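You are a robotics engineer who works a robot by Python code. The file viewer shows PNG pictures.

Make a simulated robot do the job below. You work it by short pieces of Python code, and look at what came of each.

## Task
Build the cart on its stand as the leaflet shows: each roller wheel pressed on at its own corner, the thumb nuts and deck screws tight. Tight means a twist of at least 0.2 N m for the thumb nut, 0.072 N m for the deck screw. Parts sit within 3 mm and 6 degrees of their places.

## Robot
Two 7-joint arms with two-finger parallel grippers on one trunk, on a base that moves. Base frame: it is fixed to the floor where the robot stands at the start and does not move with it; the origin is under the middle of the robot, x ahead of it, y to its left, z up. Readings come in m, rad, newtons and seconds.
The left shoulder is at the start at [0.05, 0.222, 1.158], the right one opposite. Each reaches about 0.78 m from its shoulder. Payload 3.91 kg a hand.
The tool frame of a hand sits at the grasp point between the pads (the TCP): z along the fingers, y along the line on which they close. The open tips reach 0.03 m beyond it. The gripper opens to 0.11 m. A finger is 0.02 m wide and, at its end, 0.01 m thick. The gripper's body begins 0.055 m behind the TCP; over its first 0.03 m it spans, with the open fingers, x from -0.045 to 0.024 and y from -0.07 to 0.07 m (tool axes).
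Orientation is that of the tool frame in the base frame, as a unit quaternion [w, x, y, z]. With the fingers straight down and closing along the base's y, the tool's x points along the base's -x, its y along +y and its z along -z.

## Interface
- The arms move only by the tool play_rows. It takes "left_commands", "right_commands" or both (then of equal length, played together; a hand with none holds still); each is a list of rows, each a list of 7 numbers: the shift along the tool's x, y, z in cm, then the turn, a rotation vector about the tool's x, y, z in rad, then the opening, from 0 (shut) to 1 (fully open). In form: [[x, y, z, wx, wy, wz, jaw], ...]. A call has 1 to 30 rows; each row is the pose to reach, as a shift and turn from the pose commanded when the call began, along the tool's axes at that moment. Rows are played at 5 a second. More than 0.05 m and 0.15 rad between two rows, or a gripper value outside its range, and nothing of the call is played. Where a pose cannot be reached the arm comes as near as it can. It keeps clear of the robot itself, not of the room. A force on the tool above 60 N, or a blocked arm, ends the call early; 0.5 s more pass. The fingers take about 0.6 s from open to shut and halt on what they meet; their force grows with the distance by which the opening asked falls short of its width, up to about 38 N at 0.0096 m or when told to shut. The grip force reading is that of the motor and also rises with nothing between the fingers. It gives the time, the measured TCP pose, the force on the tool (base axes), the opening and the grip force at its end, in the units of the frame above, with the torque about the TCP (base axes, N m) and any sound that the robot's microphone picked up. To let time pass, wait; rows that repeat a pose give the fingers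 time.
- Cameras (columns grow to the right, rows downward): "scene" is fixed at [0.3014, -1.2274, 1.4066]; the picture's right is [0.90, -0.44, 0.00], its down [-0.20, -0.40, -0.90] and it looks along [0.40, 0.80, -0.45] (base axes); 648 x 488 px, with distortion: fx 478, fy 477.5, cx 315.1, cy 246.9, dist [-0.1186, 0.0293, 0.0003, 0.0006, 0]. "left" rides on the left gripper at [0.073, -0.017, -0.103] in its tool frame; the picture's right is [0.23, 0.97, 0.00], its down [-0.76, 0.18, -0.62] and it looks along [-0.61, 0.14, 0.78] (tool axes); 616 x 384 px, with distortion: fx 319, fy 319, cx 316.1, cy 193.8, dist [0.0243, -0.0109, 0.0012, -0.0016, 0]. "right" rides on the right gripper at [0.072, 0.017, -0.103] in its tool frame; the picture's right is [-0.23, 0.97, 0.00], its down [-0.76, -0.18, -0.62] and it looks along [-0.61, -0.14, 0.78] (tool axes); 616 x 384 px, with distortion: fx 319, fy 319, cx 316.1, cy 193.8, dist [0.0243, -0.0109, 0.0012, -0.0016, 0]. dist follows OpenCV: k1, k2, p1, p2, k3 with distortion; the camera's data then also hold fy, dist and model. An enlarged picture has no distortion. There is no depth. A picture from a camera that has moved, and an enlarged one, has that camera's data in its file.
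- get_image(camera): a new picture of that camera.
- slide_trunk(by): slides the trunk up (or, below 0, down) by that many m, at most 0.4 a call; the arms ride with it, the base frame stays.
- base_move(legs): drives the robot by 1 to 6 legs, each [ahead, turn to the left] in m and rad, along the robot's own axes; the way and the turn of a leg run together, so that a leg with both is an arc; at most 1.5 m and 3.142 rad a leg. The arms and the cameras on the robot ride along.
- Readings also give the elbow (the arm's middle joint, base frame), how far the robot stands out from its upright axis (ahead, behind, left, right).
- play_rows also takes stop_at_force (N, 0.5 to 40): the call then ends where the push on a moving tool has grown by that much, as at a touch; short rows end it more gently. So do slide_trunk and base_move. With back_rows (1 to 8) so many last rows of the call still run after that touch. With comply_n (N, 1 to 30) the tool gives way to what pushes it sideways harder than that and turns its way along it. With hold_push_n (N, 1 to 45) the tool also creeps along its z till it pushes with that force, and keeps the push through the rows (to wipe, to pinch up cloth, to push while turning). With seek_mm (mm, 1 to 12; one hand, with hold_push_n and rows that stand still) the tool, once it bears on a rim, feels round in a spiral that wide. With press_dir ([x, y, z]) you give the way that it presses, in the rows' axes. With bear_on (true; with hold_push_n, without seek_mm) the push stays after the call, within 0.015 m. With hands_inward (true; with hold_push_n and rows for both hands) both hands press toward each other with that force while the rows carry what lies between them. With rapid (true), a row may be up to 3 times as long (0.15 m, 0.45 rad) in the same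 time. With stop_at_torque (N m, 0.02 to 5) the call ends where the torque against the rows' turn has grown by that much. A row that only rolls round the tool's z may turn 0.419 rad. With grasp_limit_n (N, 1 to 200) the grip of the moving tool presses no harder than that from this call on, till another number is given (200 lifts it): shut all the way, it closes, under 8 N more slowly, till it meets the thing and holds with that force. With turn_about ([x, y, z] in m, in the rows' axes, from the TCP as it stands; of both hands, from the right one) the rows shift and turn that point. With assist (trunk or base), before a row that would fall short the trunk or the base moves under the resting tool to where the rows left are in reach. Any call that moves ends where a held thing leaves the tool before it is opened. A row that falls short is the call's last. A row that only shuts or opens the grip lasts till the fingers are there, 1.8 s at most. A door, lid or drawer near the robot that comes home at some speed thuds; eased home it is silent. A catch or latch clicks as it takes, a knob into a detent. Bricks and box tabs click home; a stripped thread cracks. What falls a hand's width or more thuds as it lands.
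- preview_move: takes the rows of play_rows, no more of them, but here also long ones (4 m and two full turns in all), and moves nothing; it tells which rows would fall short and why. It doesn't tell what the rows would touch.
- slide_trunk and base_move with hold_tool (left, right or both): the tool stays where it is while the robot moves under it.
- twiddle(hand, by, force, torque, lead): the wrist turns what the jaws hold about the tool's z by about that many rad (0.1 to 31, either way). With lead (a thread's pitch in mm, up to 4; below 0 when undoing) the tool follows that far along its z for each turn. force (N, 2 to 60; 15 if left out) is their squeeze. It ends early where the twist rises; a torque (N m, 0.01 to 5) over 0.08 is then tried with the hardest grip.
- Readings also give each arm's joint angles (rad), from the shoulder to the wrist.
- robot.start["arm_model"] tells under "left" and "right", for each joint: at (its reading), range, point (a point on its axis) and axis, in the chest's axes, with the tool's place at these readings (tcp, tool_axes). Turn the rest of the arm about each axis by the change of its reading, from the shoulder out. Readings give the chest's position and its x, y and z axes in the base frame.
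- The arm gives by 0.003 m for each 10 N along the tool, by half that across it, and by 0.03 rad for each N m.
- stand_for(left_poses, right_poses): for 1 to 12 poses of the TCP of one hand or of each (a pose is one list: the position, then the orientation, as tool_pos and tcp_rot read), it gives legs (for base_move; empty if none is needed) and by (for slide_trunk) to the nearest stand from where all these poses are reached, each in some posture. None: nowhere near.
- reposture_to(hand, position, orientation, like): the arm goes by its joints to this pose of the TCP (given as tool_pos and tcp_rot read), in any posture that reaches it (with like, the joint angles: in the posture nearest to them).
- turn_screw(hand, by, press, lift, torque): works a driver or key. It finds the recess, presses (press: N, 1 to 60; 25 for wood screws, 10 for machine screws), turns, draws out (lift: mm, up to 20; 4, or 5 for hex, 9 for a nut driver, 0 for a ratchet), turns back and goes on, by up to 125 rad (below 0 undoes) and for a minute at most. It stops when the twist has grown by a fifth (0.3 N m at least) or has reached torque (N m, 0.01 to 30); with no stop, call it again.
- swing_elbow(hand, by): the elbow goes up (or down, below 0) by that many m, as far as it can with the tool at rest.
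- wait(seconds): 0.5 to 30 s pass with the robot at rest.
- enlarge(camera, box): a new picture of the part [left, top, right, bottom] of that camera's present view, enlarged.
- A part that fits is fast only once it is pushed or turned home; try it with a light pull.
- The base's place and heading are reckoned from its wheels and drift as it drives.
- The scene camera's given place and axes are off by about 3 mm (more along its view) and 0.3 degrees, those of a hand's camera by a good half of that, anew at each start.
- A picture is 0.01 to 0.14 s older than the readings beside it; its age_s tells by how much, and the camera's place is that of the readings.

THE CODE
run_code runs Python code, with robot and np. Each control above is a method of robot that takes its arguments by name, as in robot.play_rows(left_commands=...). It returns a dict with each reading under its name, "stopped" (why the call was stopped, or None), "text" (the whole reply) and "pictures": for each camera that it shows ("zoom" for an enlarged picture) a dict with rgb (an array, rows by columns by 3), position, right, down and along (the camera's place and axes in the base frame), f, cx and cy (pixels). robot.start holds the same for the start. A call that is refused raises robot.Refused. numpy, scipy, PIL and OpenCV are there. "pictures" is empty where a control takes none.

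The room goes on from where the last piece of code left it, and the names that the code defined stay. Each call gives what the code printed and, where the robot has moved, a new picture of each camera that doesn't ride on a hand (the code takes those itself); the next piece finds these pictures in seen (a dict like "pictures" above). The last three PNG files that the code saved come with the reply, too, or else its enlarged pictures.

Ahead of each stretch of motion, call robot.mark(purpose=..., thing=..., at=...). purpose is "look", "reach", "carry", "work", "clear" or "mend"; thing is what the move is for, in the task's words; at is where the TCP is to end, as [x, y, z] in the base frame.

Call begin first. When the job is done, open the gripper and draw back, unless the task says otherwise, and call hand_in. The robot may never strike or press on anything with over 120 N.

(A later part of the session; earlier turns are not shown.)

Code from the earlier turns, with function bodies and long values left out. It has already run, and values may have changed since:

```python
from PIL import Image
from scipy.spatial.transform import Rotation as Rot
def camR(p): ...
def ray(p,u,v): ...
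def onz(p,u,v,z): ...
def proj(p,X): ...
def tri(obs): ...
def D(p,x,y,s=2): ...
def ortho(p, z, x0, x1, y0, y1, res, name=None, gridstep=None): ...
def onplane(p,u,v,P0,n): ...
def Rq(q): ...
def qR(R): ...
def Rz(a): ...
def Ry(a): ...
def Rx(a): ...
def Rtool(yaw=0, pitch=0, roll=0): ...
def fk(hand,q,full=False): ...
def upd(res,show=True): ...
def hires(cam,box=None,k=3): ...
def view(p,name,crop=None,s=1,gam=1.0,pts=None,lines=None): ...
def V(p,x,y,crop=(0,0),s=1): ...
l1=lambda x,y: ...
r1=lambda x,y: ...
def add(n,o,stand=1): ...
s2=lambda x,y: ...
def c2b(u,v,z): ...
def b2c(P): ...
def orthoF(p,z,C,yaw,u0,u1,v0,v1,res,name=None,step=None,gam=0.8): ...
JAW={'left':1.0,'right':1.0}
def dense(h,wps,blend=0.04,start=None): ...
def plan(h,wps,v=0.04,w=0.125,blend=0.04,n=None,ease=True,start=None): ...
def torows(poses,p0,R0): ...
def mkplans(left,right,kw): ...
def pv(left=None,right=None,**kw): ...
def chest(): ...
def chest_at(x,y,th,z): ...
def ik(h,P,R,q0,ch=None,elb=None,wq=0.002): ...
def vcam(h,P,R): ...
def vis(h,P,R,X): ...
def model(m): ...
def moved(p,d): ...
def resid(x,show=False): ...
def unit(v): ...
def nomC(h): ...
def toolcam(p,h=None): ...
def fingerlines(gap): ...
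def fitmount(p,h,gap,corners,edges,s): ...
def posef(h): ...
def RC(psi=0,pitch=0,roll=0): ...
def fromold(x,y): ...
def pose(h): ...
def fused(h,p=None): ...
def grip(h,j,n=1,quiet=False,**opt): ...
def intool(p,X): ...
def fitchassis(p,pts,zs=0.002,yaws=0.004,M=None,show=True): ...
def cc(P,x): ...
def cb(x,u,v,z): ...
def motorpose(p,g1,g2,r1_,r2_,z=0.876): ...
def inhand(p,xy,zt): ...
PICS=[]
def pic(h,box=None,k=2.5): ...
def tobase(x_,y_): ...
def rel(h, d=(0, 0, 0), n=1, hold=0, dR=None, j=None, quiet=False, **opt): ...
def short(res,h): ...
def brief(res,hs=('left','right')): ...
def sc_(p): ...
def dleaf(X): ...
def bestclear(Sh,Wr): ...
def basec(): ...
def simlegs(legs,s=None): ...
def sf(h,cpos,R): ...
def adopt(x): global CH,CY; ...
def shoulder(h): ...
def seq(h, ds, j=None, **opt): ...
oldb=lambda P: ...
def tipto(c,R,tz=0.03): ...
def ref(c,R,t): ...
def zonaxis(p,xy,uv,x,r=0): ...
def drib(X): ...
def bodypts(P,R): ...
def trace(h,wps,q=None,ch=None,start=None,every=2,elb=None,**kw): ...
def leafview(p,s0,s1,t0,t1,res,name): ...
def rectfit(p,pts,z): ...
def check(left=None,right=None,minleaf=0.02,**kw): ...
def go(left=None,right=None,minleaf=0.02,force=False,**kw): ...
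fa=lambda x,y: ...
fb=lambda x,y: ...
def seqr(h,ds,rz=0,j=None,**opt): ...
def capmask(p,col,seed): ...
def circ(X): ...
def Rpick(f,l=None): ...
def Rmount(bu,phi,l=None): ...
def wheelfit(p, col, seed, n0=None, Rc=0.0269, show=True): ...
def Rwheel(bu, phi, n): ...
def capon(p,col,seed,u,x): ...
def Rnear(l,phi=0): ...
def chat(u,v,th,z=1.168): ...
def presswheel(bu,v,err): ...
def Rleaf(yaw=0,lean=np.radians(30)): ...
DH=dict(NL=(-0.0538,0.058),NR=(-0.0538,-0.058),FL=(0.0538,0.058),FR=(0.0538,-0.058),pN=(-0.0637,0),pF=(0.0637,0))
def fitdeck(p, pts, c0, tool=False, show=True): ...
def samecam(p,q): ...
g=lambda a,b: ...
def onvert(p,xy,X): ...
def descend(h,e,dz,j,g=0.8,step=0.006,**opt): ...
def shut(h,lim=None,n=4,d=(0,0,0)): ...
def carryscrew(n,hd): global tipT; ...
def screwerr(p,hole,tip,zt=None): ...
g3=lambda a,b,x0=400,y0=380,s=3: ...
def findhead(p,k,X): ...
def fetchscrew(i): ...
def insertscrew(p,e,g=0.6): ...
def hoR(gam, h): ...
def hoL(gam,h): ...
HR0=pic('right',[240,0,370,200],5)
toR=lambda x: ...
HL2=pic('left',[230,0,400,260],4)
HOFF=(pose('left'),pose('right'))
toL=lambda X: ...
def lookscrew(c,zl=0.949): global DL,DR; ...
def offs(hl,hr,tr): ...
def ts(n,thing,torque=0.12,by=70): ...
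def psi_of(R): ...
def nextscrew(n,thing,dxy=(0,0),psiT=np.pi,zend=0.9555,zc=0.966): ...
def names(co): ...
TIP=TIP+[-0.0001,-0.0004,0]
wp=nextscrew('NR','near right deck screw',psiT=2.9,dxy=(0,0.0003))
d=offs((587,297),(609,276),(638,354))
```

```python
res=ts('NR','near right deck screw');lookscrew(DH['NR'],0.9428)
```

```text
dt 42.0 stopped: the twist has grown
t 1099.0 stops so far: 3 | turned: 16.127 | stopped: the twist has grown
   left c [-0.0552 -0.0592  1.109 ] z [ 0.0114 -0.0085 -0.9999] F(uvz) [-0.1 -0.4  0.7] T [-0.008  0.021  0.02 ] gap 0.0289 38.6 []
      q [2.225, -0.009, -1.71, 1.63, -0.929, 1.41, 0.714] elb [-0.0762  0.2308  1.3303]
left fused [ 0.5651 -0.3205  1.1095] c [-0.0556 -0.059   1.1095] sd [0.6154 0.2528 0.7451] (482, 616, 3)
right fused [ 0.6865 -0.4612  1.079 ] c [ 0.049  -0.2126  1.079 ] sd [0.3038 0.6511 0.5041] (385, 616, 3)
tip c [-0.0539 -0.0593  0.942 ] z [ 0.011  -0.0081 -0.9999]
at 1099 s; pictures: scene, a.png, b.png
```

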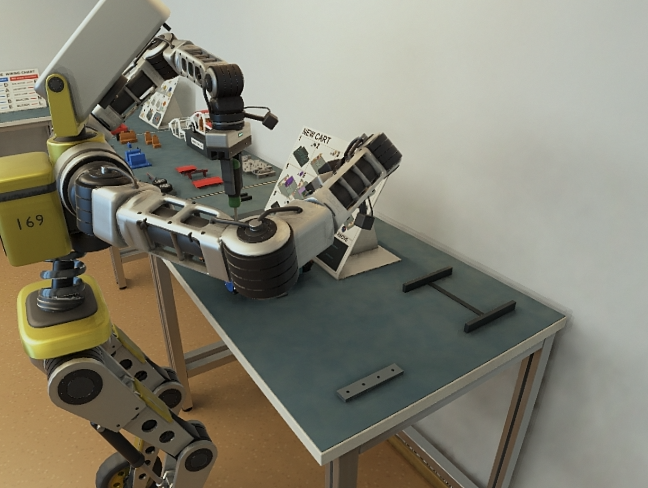

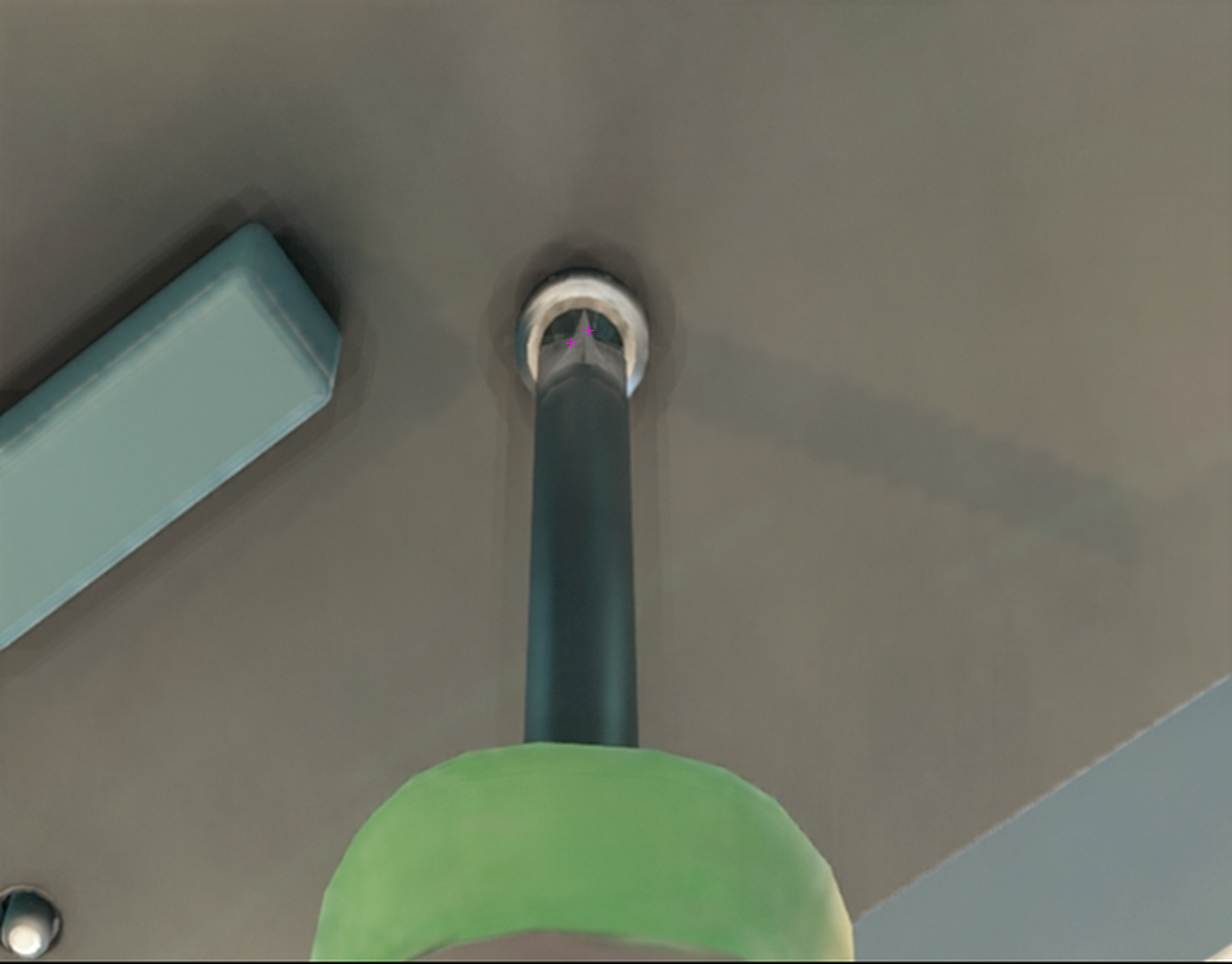

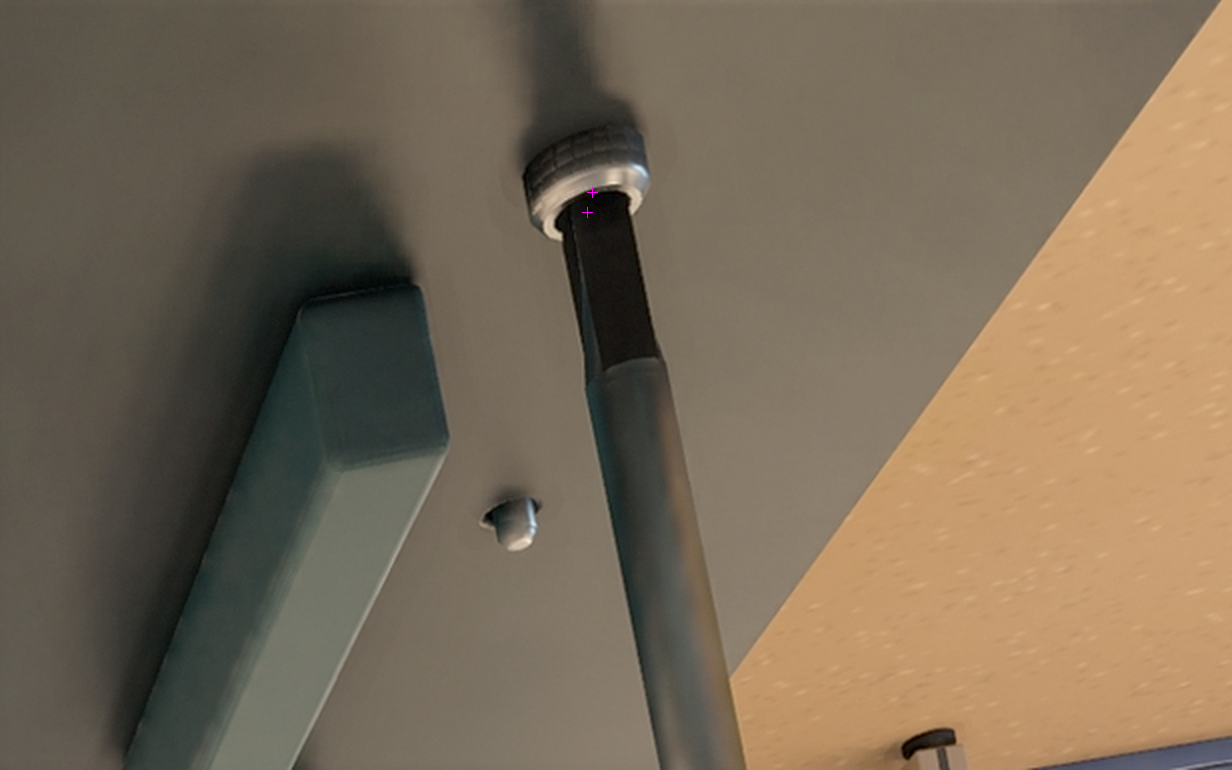

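```python
Pb,Rb=pose('left');DLb=DL
robot.mark(purpose='work',thing='near right deck screw',at=[float(a) for a in Pb])
rows=[[0,0,0,0,0,0,0]]*2+[[0,0,0,0,0,0.02*(i+1),0] for i in range(18)]
res=robot.play_rows(left_commands=rows,hold_push_n=8,stop_at_torque=0.09,turn_about=[float(a) for a in TIP]);upd(res,False);brief(res,['left'])
Pa,Ra=pose('left');print('rolled',Rot.from_matrix(Rb.T@Ra).as_rotvec().round(3))
lookscrew(DH['NR'],0.9428)
```

```text
t 1101.8 stops so far: 3 | stopped in row 12 (left hand): the torque grew by the amount asked; the commanded pose is now the measured one
   left c [-0.0554 -0.0595  1.1094] z [ 0.0124 -0.0084 -0.9999] F(uvz) [ 0.1 -0.  -1.1] T [ 0.029 -0.013  0.   ] gap 0.0289 38.1 []
      q [2.199, -0.007, -1.682, 1.628, -0.956, 1.435, 0.565] elb [-0.0734  0.2286  1.3222]
rolled [0.001 0.001 0.167]
left fused [ 0.565  -0.3206  1.1092] c [-0.0557 -0.0591  1.1092] sd [0.46   0.4894 0.2225] (482, 616, 3)
right fused [ 0.6866 -0.4611  1.0788] c [ 0.0491 -0.2125  1.0788] sd [0.3474 0.6561 0.5289] (385, 616, 3)
tip c [-0.0537 -0.0595  0.9417] z [ 0.0121 -0.0085 -0.9999]
at 1102 s; pictures: scene, a.png, b.png
```

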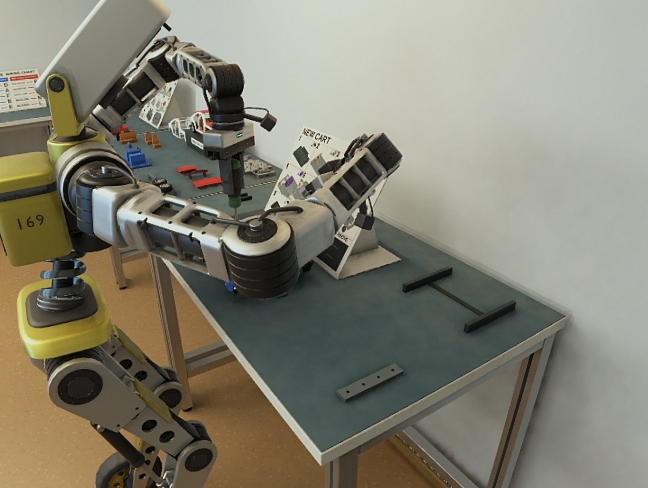

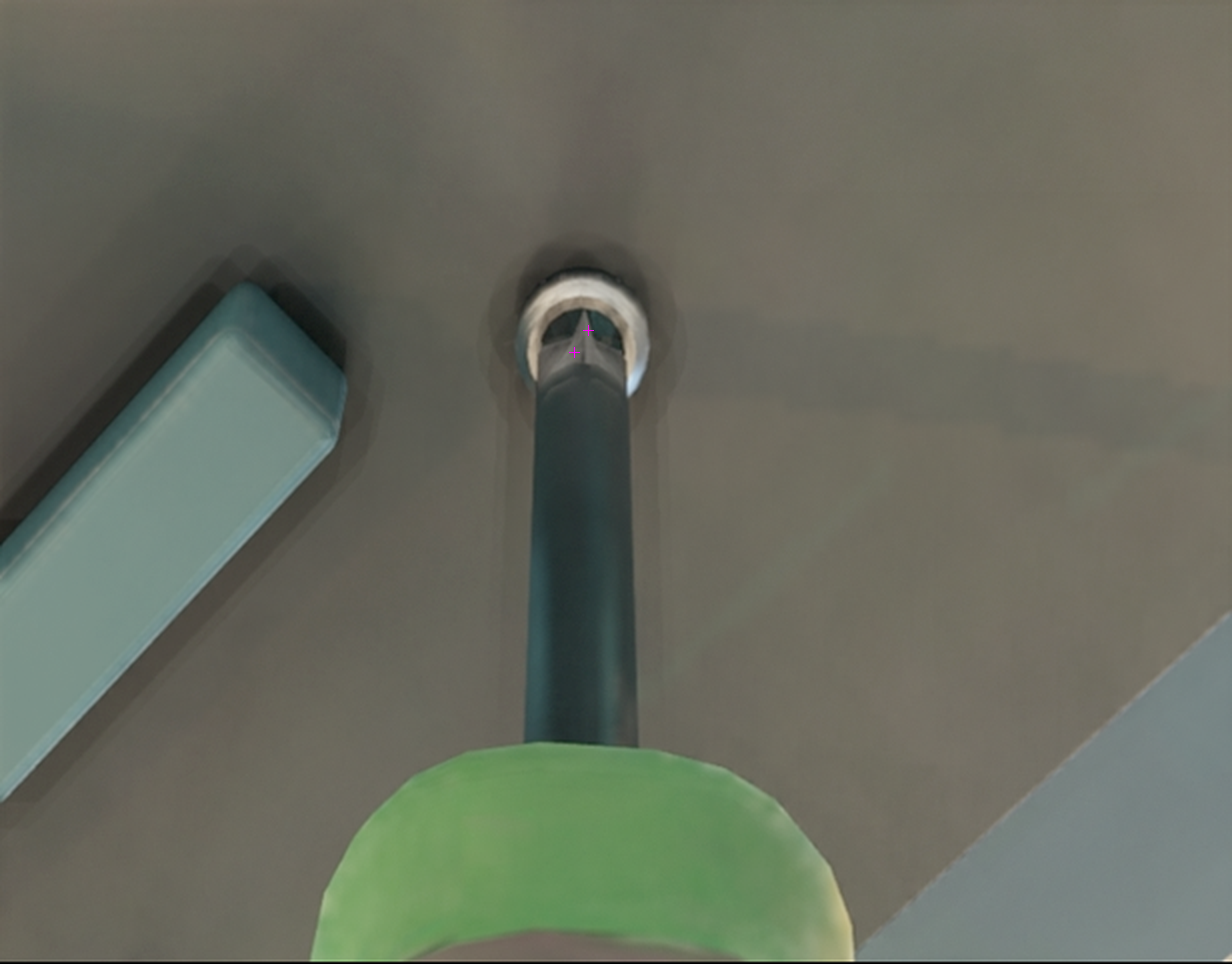

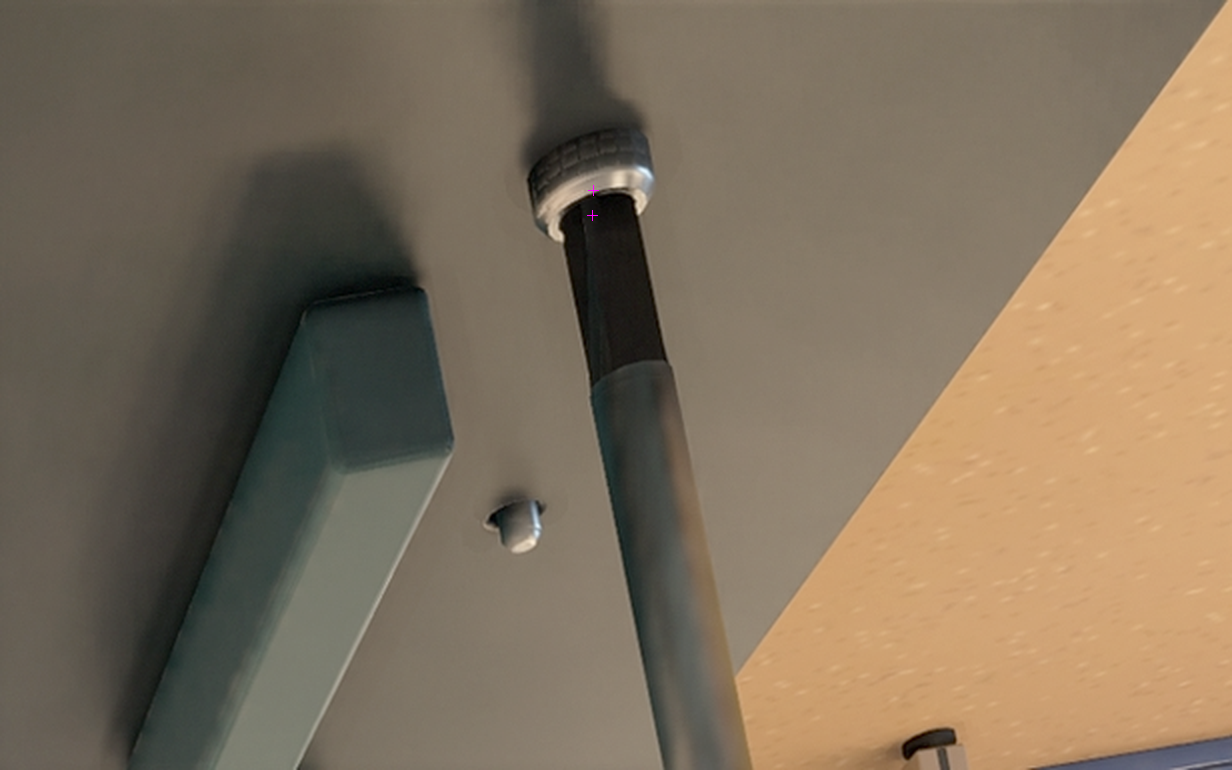

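```python
def cropimg(p,box,s=10,gam=0.55):
    a=(255*(p['rgb']/255.)**gam).astype(np.uint8);return Image.fromarray(a).crop(box).resize(((box[2]-box[0])*s,(box[3]-box[1])*s),Image.BICUBIC)
A_=cropimg(PICS[-3],[252,52,336,130],8);B_=cropimg(PICS[-1],[254,53,338,131],8)
im=Image.new('RGB',(A_.width*2,A_.height));im.paste(A_,(0,0));im.paste(B_,(A_.width,0));im.save('a.png')
A_=cropimg(PICS[-4],[250,125,334,205],8,0.8);B_=cropimg(PICS[-2],[250,125,334,205],8,0.8)
im=Image.new('RGB',(A_.width*2,A_.height));im.paste(A_,(0,0));im.paste(B_,(A_.width,0));im.save('b.png')
```

```text
at 1102 s; pictures: a.png, b.png
```

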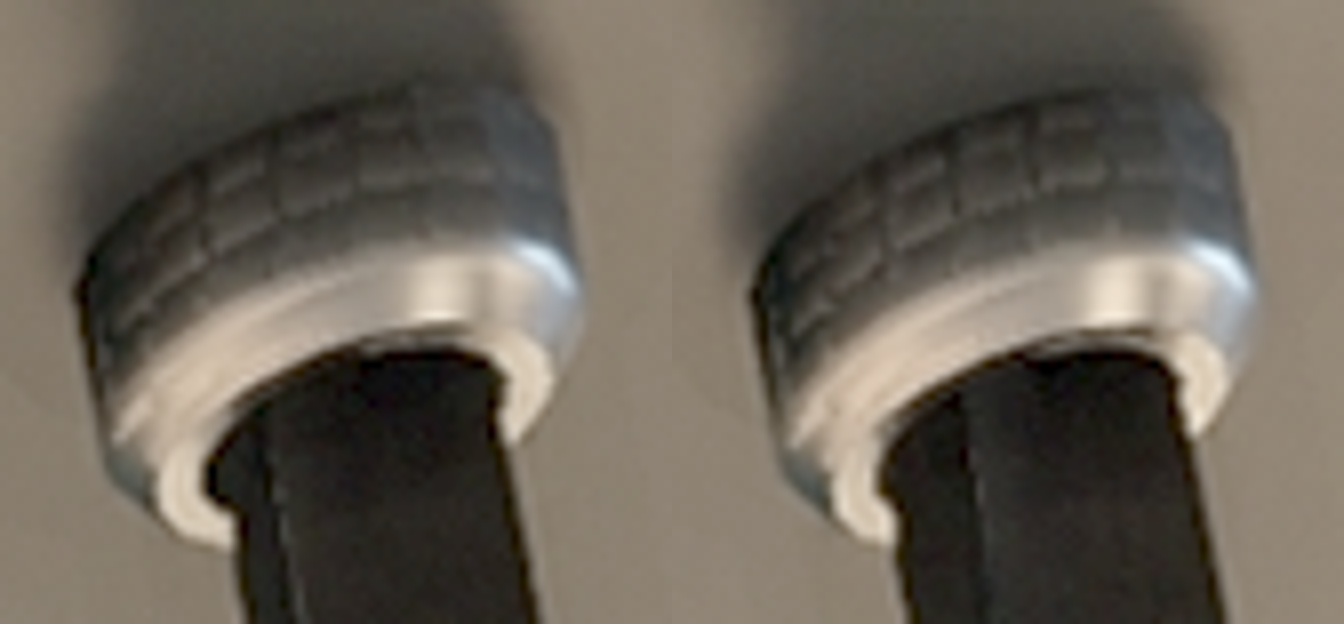

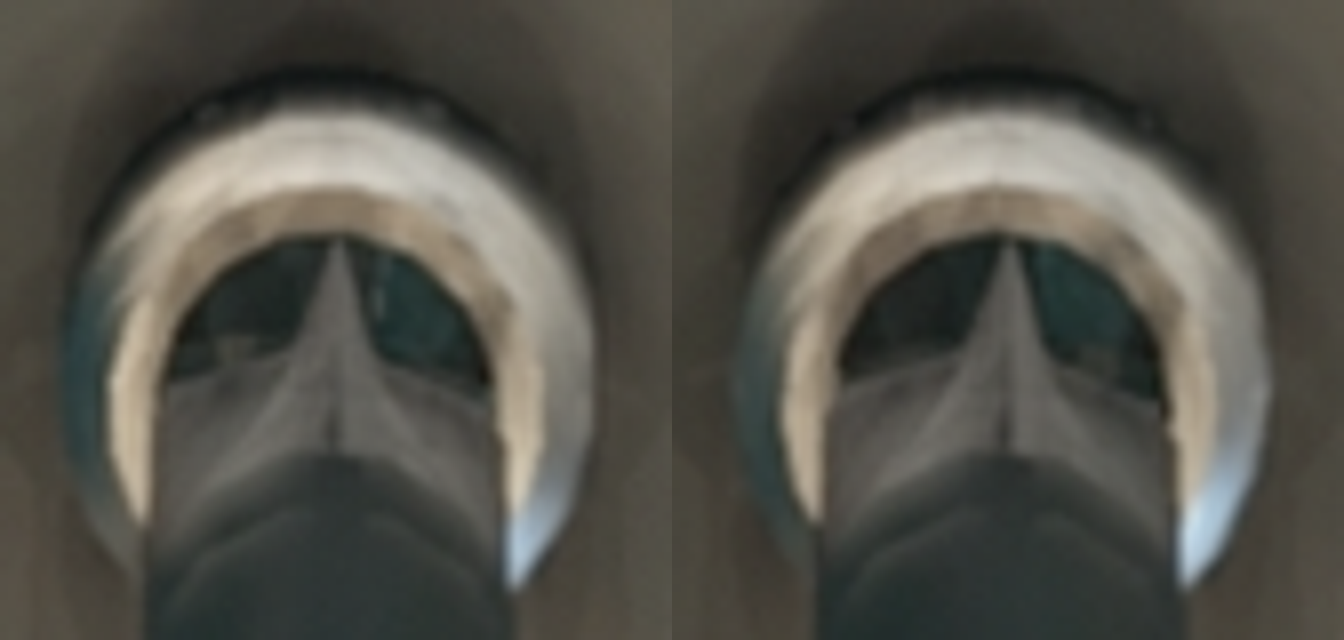

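```python
(PlO,RlO),(PrO,RrO)=HOFF
P,R=pose('left')
def slerp(Ra,Rb,t): return Ra@Rot.from_rotvec(Rot.from_matrix(Ra.T@Rb).as_rotvec()*t).as_matrix()
wl=[(P+[0,0,0.012],R,0),(P+(PlO-P)*0.15+[0,0,0.024],slerp(R,RlO,0.15),0),(PlO,RlO,0)]
Pl_=plan('left',wl,v=0.02,w=0.11,blend=0.01);Pr,Rr=pose('right')
for a_,R_,_ in Pl_:
    sh=np.array([Rr.T@(a_+R_@[0,0,z]-Pr) for z in np.linspace(0,0.168,20)])
    print(b2c(a_+R_@TIP).round(4),'shaft min z in right %.3f'%sh[:,2].min())
trace('left',wl,every=4,v=0.02,w=0.11,blend=0.01);check(left=wl,v=0.02,w=0.11,blend=0.01)
```

```text
[-0.0534 -0.0603  0.9526] shaft min z in right 0.103
[-0.05   -0.0693  0.9628] shaft min z in right 0.095
[-0.0458 -0.0787  0.9681] shaft min z in right 0.091
[-0.0408 -0.0881  0.97  ] shaft min z in right 0.089
[-0.0349 -0.0976  0.9709] shaft min z in right 0.088
[-0.0281 -0.107   0.9724] shaft min z in right 0.087
[-0.0205 -0.1163  0.9742] shaft min z in right 0.086
[-0.0119 -0.1252  0.9764] shaft min z in right 0.085
[-0.0026 -0.1338  0.979 ] shaft min z in right 0.085
[ 0.0075 -0.1419  0.9819] shaft min z in right 0.084
[ 0.0184 -0.1494  0.9851] shaft min z in right 0.083
[ 0.03   -0.1563  0.9885] shaft min z in right 0.082
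[ 0.0391 -0.161   0.9912] shaft min z in right 0.081
[ 0.0435 -0.163   0.9925] shaft min z in right 0.081
0 [-0.055 -0.059  1.12 ] q [ 2.21 -0.   -1.67  1.61 -0.94  1.45  0.56] err 0.000 elb [-0.07  0.23  1.33] leaf: fore 0.405 body 0.287 cam 0.313 rib 0.283 lowz 1.174 maxu 0.001
4 [-0.029 -0.062  1.134] q [ 2.19  0.11 -1.69  1.61 -0.89  1.3   0.83] err 0.000 elb [-0.07  0.26  1.32] leaf: fore 0.382 body 0.272 cam 0.281 rib 0.271 lowz 1.173 maxu 0.025
8 [-0.003 -0.064  1.132] q [ 2.18  0.22 -1.75  1.68 -0.91  1.06  1.14] err 0.000 elb [-0.07  0.3   1.32] leaf: fore 0.359 body 0.255 cam 0.251 rib 0.261 lowz 1.156 maxu 0.036
12 [ 0.022 -0.067  1.129] q [ 2.21  0.28 -1.85  1.76 -0.96  0.8   1.5 ] err 0.000 elb [-0.08  0.32  1.32] leaf: fore 0.345 body 0.245 cam 0.235 rib 0.251 lowz 1.143 maxu 0.045
13 [ 0.024 -0.067  1.128] q [ 2.22  0.29 -1.86  1.77 -0.97  0.77  1.53] err 0.000 elb [-0.08  0.32  1.32] leaf: fore 0.344 body 0.245 cam 0.234 rib 0.250 lowz 1.142 maxu 0.048
left end c [ 0.0241 -0.0672  1.1285] box [-0.055 -0.067  1.12 ] [ 0.024 -0.059  1.135] leaf min 0.227 (row 13) lowest 1.090 14 rows
at 1102 s; pictures: scene
```

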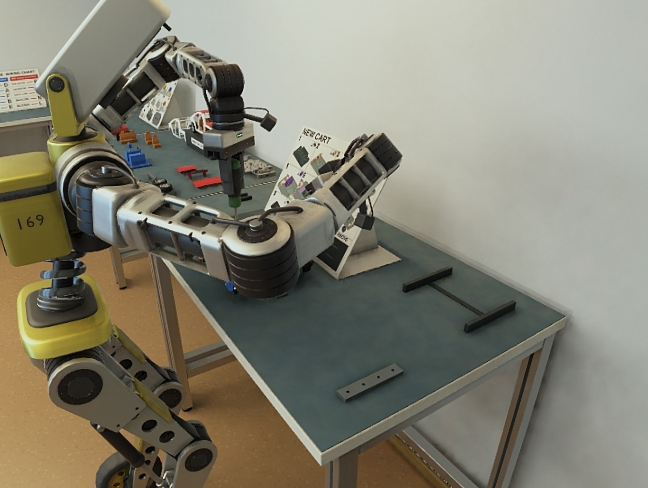

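```python
robot.mark(purpose='carry',thing='screwdriver back to the right hand',at=[float(a) for a in PlO])
res=go(left=wl,v=0.02,w=0.11,blend=0.01)
V1=pic('right',[255,10,420,110],6);view(V1,'a.png',gam=0.7,s=1.3)
Pl,Rl=pose('left')
V2=pic('right',[0,0,616,384],2);view(V2,'b.png',pts=[Pl+Rl@[0,0,z] for z in (0.067,0.1675)])
V3=pic('left',[0,0,616,384],2);view(V3,'c.png')
```

```text
left end c [ 0.0241 -0.0672  1.1285] box [-0.055 -0.067  1.12 ] [ 0.024 -0.059  1.135] leaf min 0.227 (row 13) lowest 1.090 14 rows
t 1105.0 stops so far: 3
   left c [ 0.0256 -0.0666  1.1265] z [ 0.1201 -0.5749 -0.8094] F(uvz) [-0.4 -1.2 -0.2] T [0.021 0.008 0.01 ] gap 0.0289 38.2 []
      q [2.21, 0.286, -1.859, 1.766, -0.972, 0.766, 1.529] elb [-0.0731  0.317   1.32  ]
right fused [ 0.6871 -0.4606  1.0784] c [ 0.0497 -0.2121  1.0784] sd [0.1845 0.1919 0.4925] (601, 991, 3)
right fused [ 0.6871 -0.4606  1.0784] c [ 0.0497 -0.2121  1.0784] sd [0.1845 0.1919 0.4925] (771, 1229, 3)
left fused [ 0.6459 -0.3185  1.1273] c [ 0.0249 -0.0662  1.1273] sd [1.03   0.448  1.2032] (771, 1229, 3)
at 1105 s; pictures: scene, a.png, b.png, c.png
```

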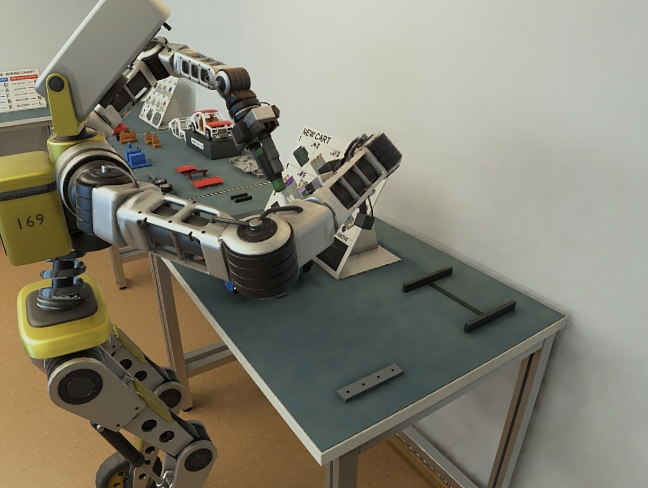

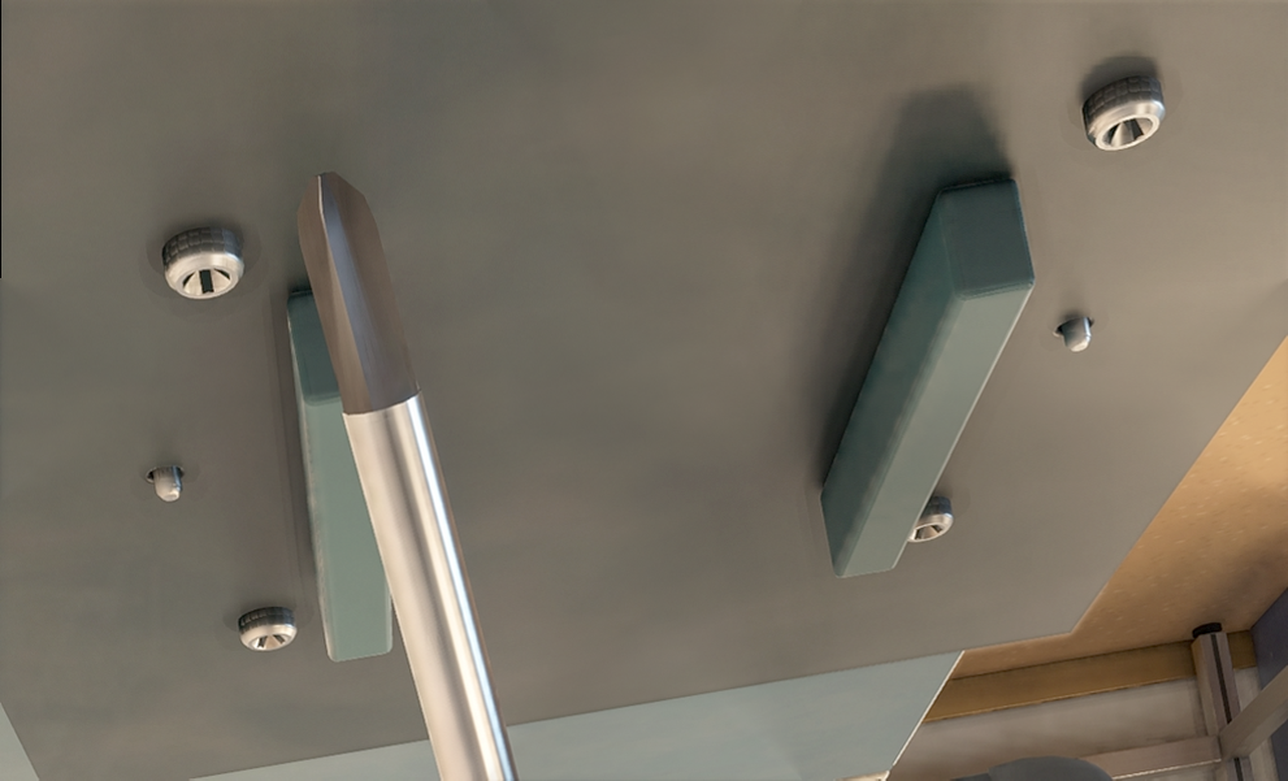

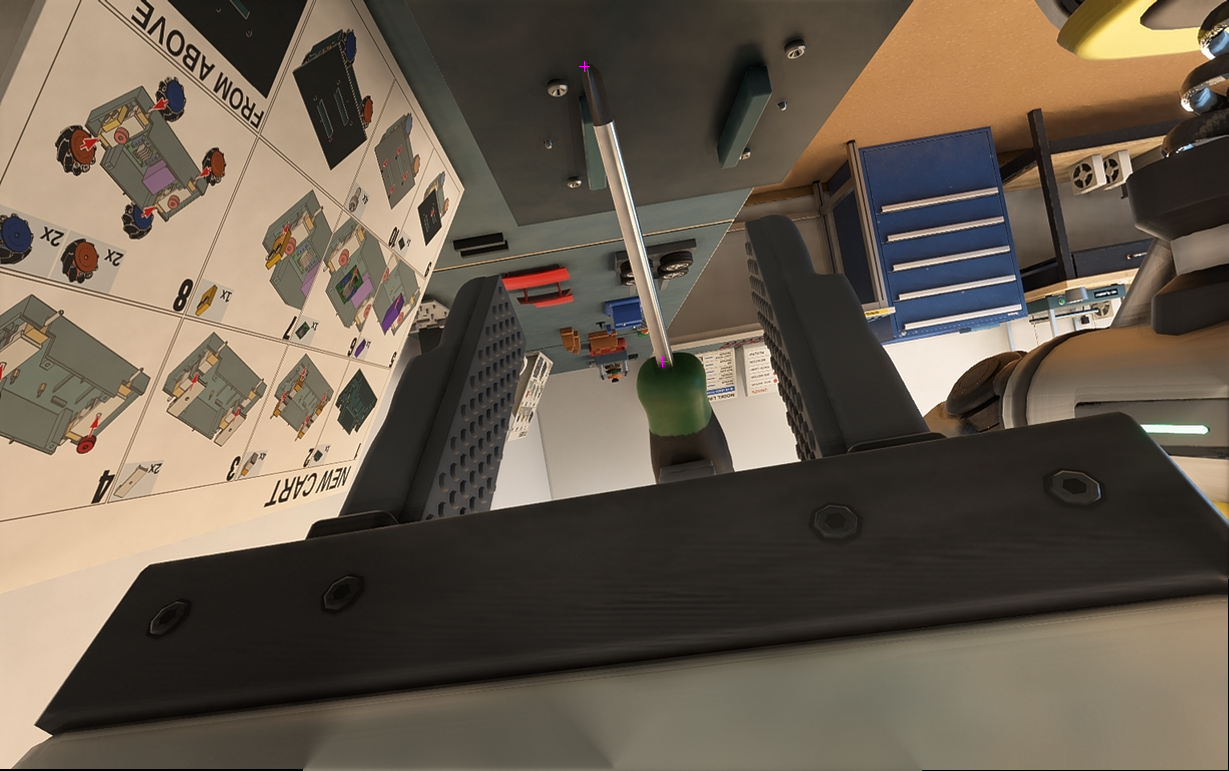

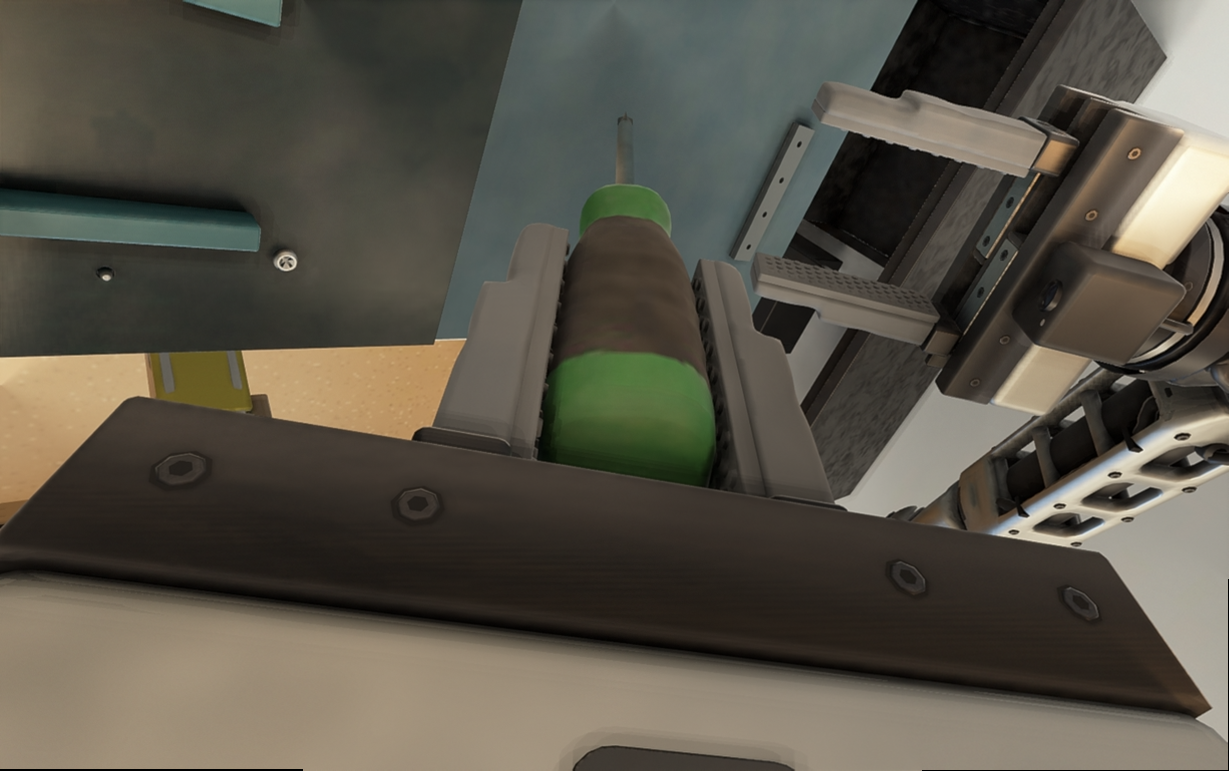

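```python
Pl,Rl=V3['P'],V3['R']
PrT=Pl+Rl@(RlO.T@(PrO-PlO));RrT=Rl@RlO.T@RrO
print(b2c(PrT),b2c(PrO))
robot.mark(purpose='reach',thing='screwdriver',at=[float(a) for a in PrT])
res=go(right=[(PrT+RrT@[0.02,0,-0.024],RrT,0.5),(PrT,RrT,0.42)],v=0.018,blend=0.015)
HR5=pic('right',[240,0,370,200],5)
A_=Image.fromarray(HR0['rgb']);B_=Image.fromarray(HR5['rgb']);im=Image.new('RGB',(A_.width*2,A_.height));im.paste(A_,(0,0));im.paste(B_,(A_.width,0));im.save('a.png')
HL5=pic('left',[230,0,400,260],4)
A_=Image.fromarray(HL2['rgb']);B_=Image.fromarray(HL5['rgb']);im=Image.new('RGB',(A_.width*2,A_.height));im.paste(A_,(0,0));im.paste(B_,(A_.width,0));im.save('b.png')
```

```text
[ 0.0335 -0.113   1.1005] [ 0.0328 -0.114   1.1016]
right end c [ 0.0335 -0.113   1.1005] box [ 0.034 -0.204  1.081] [ 0.048 -0.113  1.101] leaf min 0.169 (row 3) lowest 1.062 8 rows
t 1107.3 stops so far: 3
   right c [ 0.0335 -0.1136  1.1014] z [-0.1307  0.7529 -0.645 ] F(uvz) [-0.3  0.   0.4] T [-0.012 -0.019 -0.03 ] gap 0.0462 0.1 []
      q [1.475, 1.016, -1.206, 1.81, -0.845, 1.34, 2.189] elb [-0.1542 -0.4324  1.1411]
right fused [ 0.6601 -0.3648  1.102 ] c [ 0.0337 -0.1138  1.102 ] sd [0.3728 0.3416 0.8848] (1001, 652, 3)
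left fused [ 0.6452 -0.3197  1.1268] c [ 0.024  -0.0674  1.1268] sd [0.7996 0.1465 0.9545] (1041, 682, 3)
at 1107 s; pictures: scene, a.png, b.png
```

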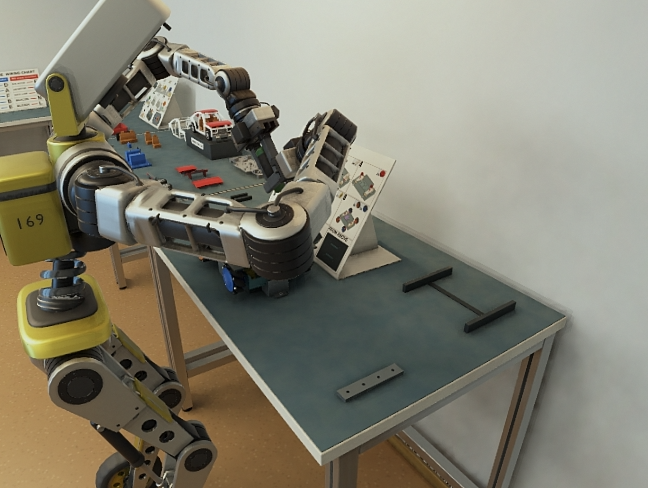

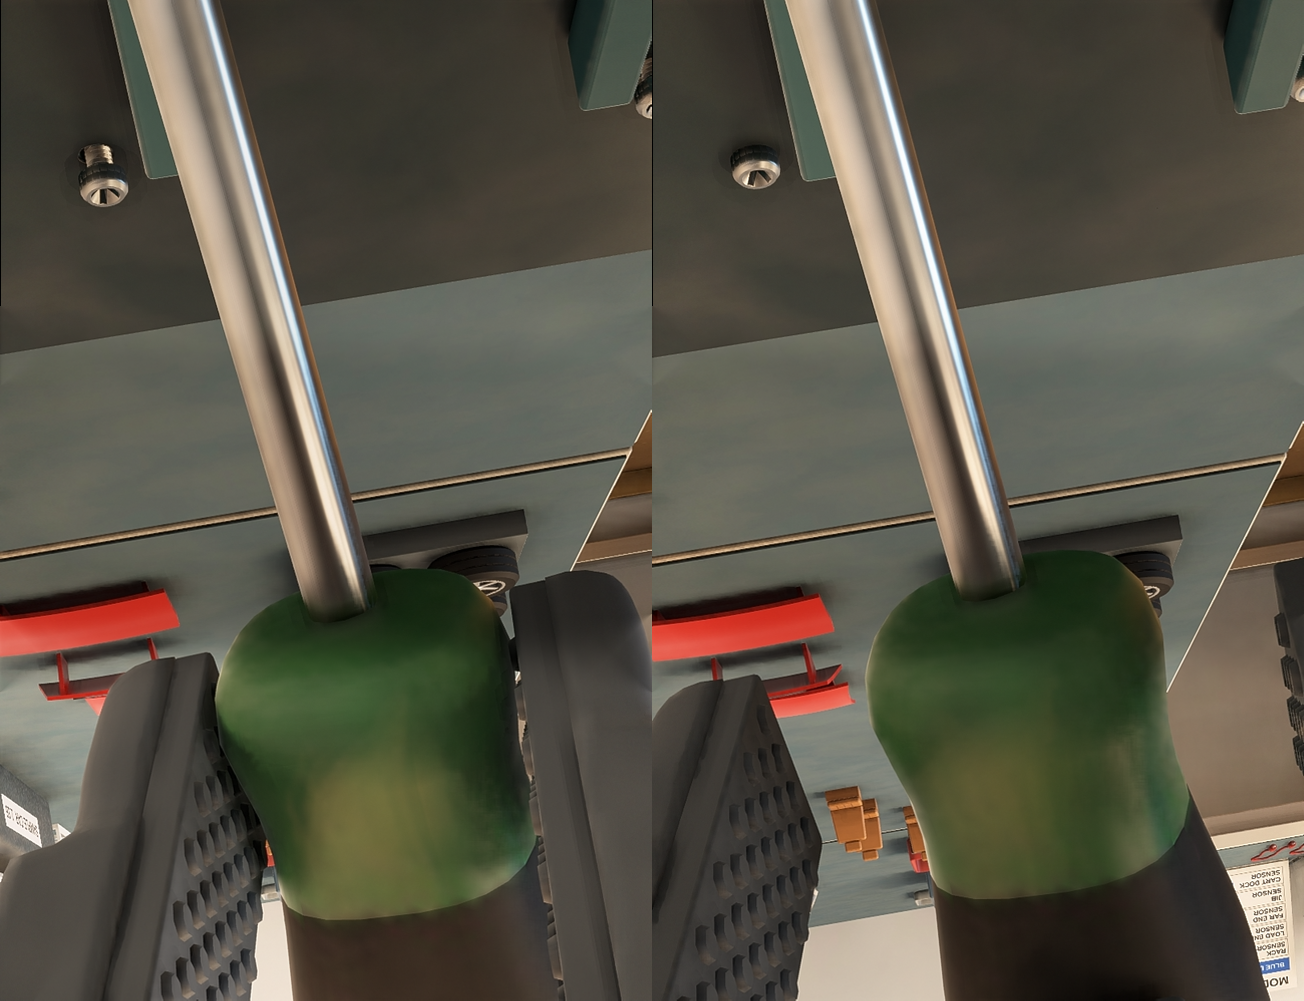

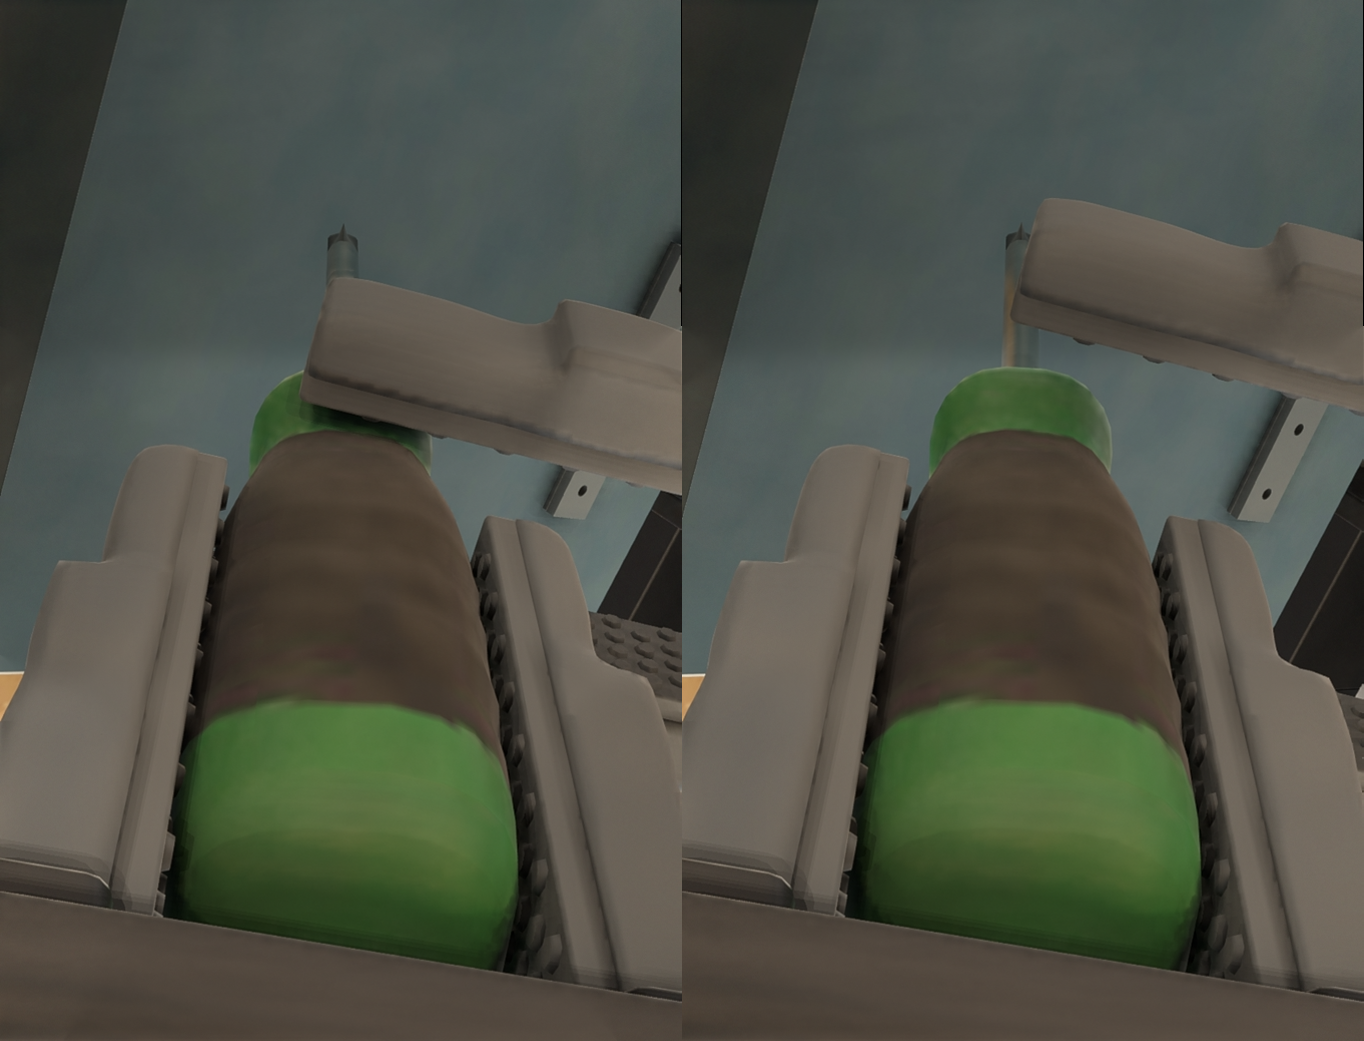

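```python
Pr,Rr=pose('right')
robot.mark(purpose='reach',thing='screwdriver',at=[float(a) for a in Pr+Rr@[0,0,0.002]])
d_=[0.0,0.0,0.2,0,0,0]
res=robot.play_rows(right_commands=[d_+[0.34],d_+[0],d_+[0],d_+[0],d_+[0]],grasp_limit_n=200);upd(res,False);JAW['right']=0;brief(res)
HR6=pic('right',[240,0,370,200],5)
A_=Image.fromarray(HR0['rgb']);B_=Image.fromarray(HR6['rgb']);im=Image.new('RGB',(A_.width*2,A_.height));im.paste(A_,(0,0));im.paste(B_,(A_.width,0));im.save('a.png')
Pl,Rl=pose('left');Pr,Rr=pose('right')
print('axis in right',[(Rr.T@(Pl+Rl@[0,0,z]-Pr)).round(4) for z in (-0.03,0.06,0.1675)])
print('before',[(RrO.T@(PlO+RlO@[0,0,z]-PrO)).round(4) for z in (-0.03,0.06,0.1675)])
```

```text
t 1108.5 stops so far: 3
   left c [ 0.0249 -0.0669  1.1263] z [ 0.123  -0.5722 -0.8108] F(uvz) [ 0.9  2.5 -1.7] T [ 0.139 -0.016 -0.01 ] gap 0.0289 37.4 [('left_mean force', [0.01, 2.29, -1.53]), ('right_mean force', [-0.24, -1.86, 0.74])]
      q [2.215, 0.284, -1.862, 1.77, -0.976, 0.764, 1.538] elb [-0.0776  0.3198  1.3231]
t  
   right c [ 0.0329 -0.1123  1.1003] z [-0.134   0.7526 -0.6447] F(uvz) [-0.3 -2.2  0.8] T [0.034 0.036 0.03 ] gap 0.0264 37.7 []
      q [1.473, 1.012, -1.208, 1.812, -0.846, 1.339, 2.187] elb [-0.153  -0.4335  1.1425]
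right fused [ 0.6592 -0.3633  1.1007] c [ 0.033  -0.1122  1.1007] sd [0.2411 0.3656 0.8603] (1001, 652, 3)
axis in right [array([-0.0792,  0.0009,  0.0163]), array([ 0.0105, -0.0012,  0.0232]), array([ 0.1177, -0.0038,  0.0314])]
before [array([-0.0811,  0.0011,  0.0171]), array([ 0.0087, -0.0007,  0.0235]), array([ 0.1159, -0.003 ,  0.0311])]
at 1109 s; pictures: scene, a.png
```

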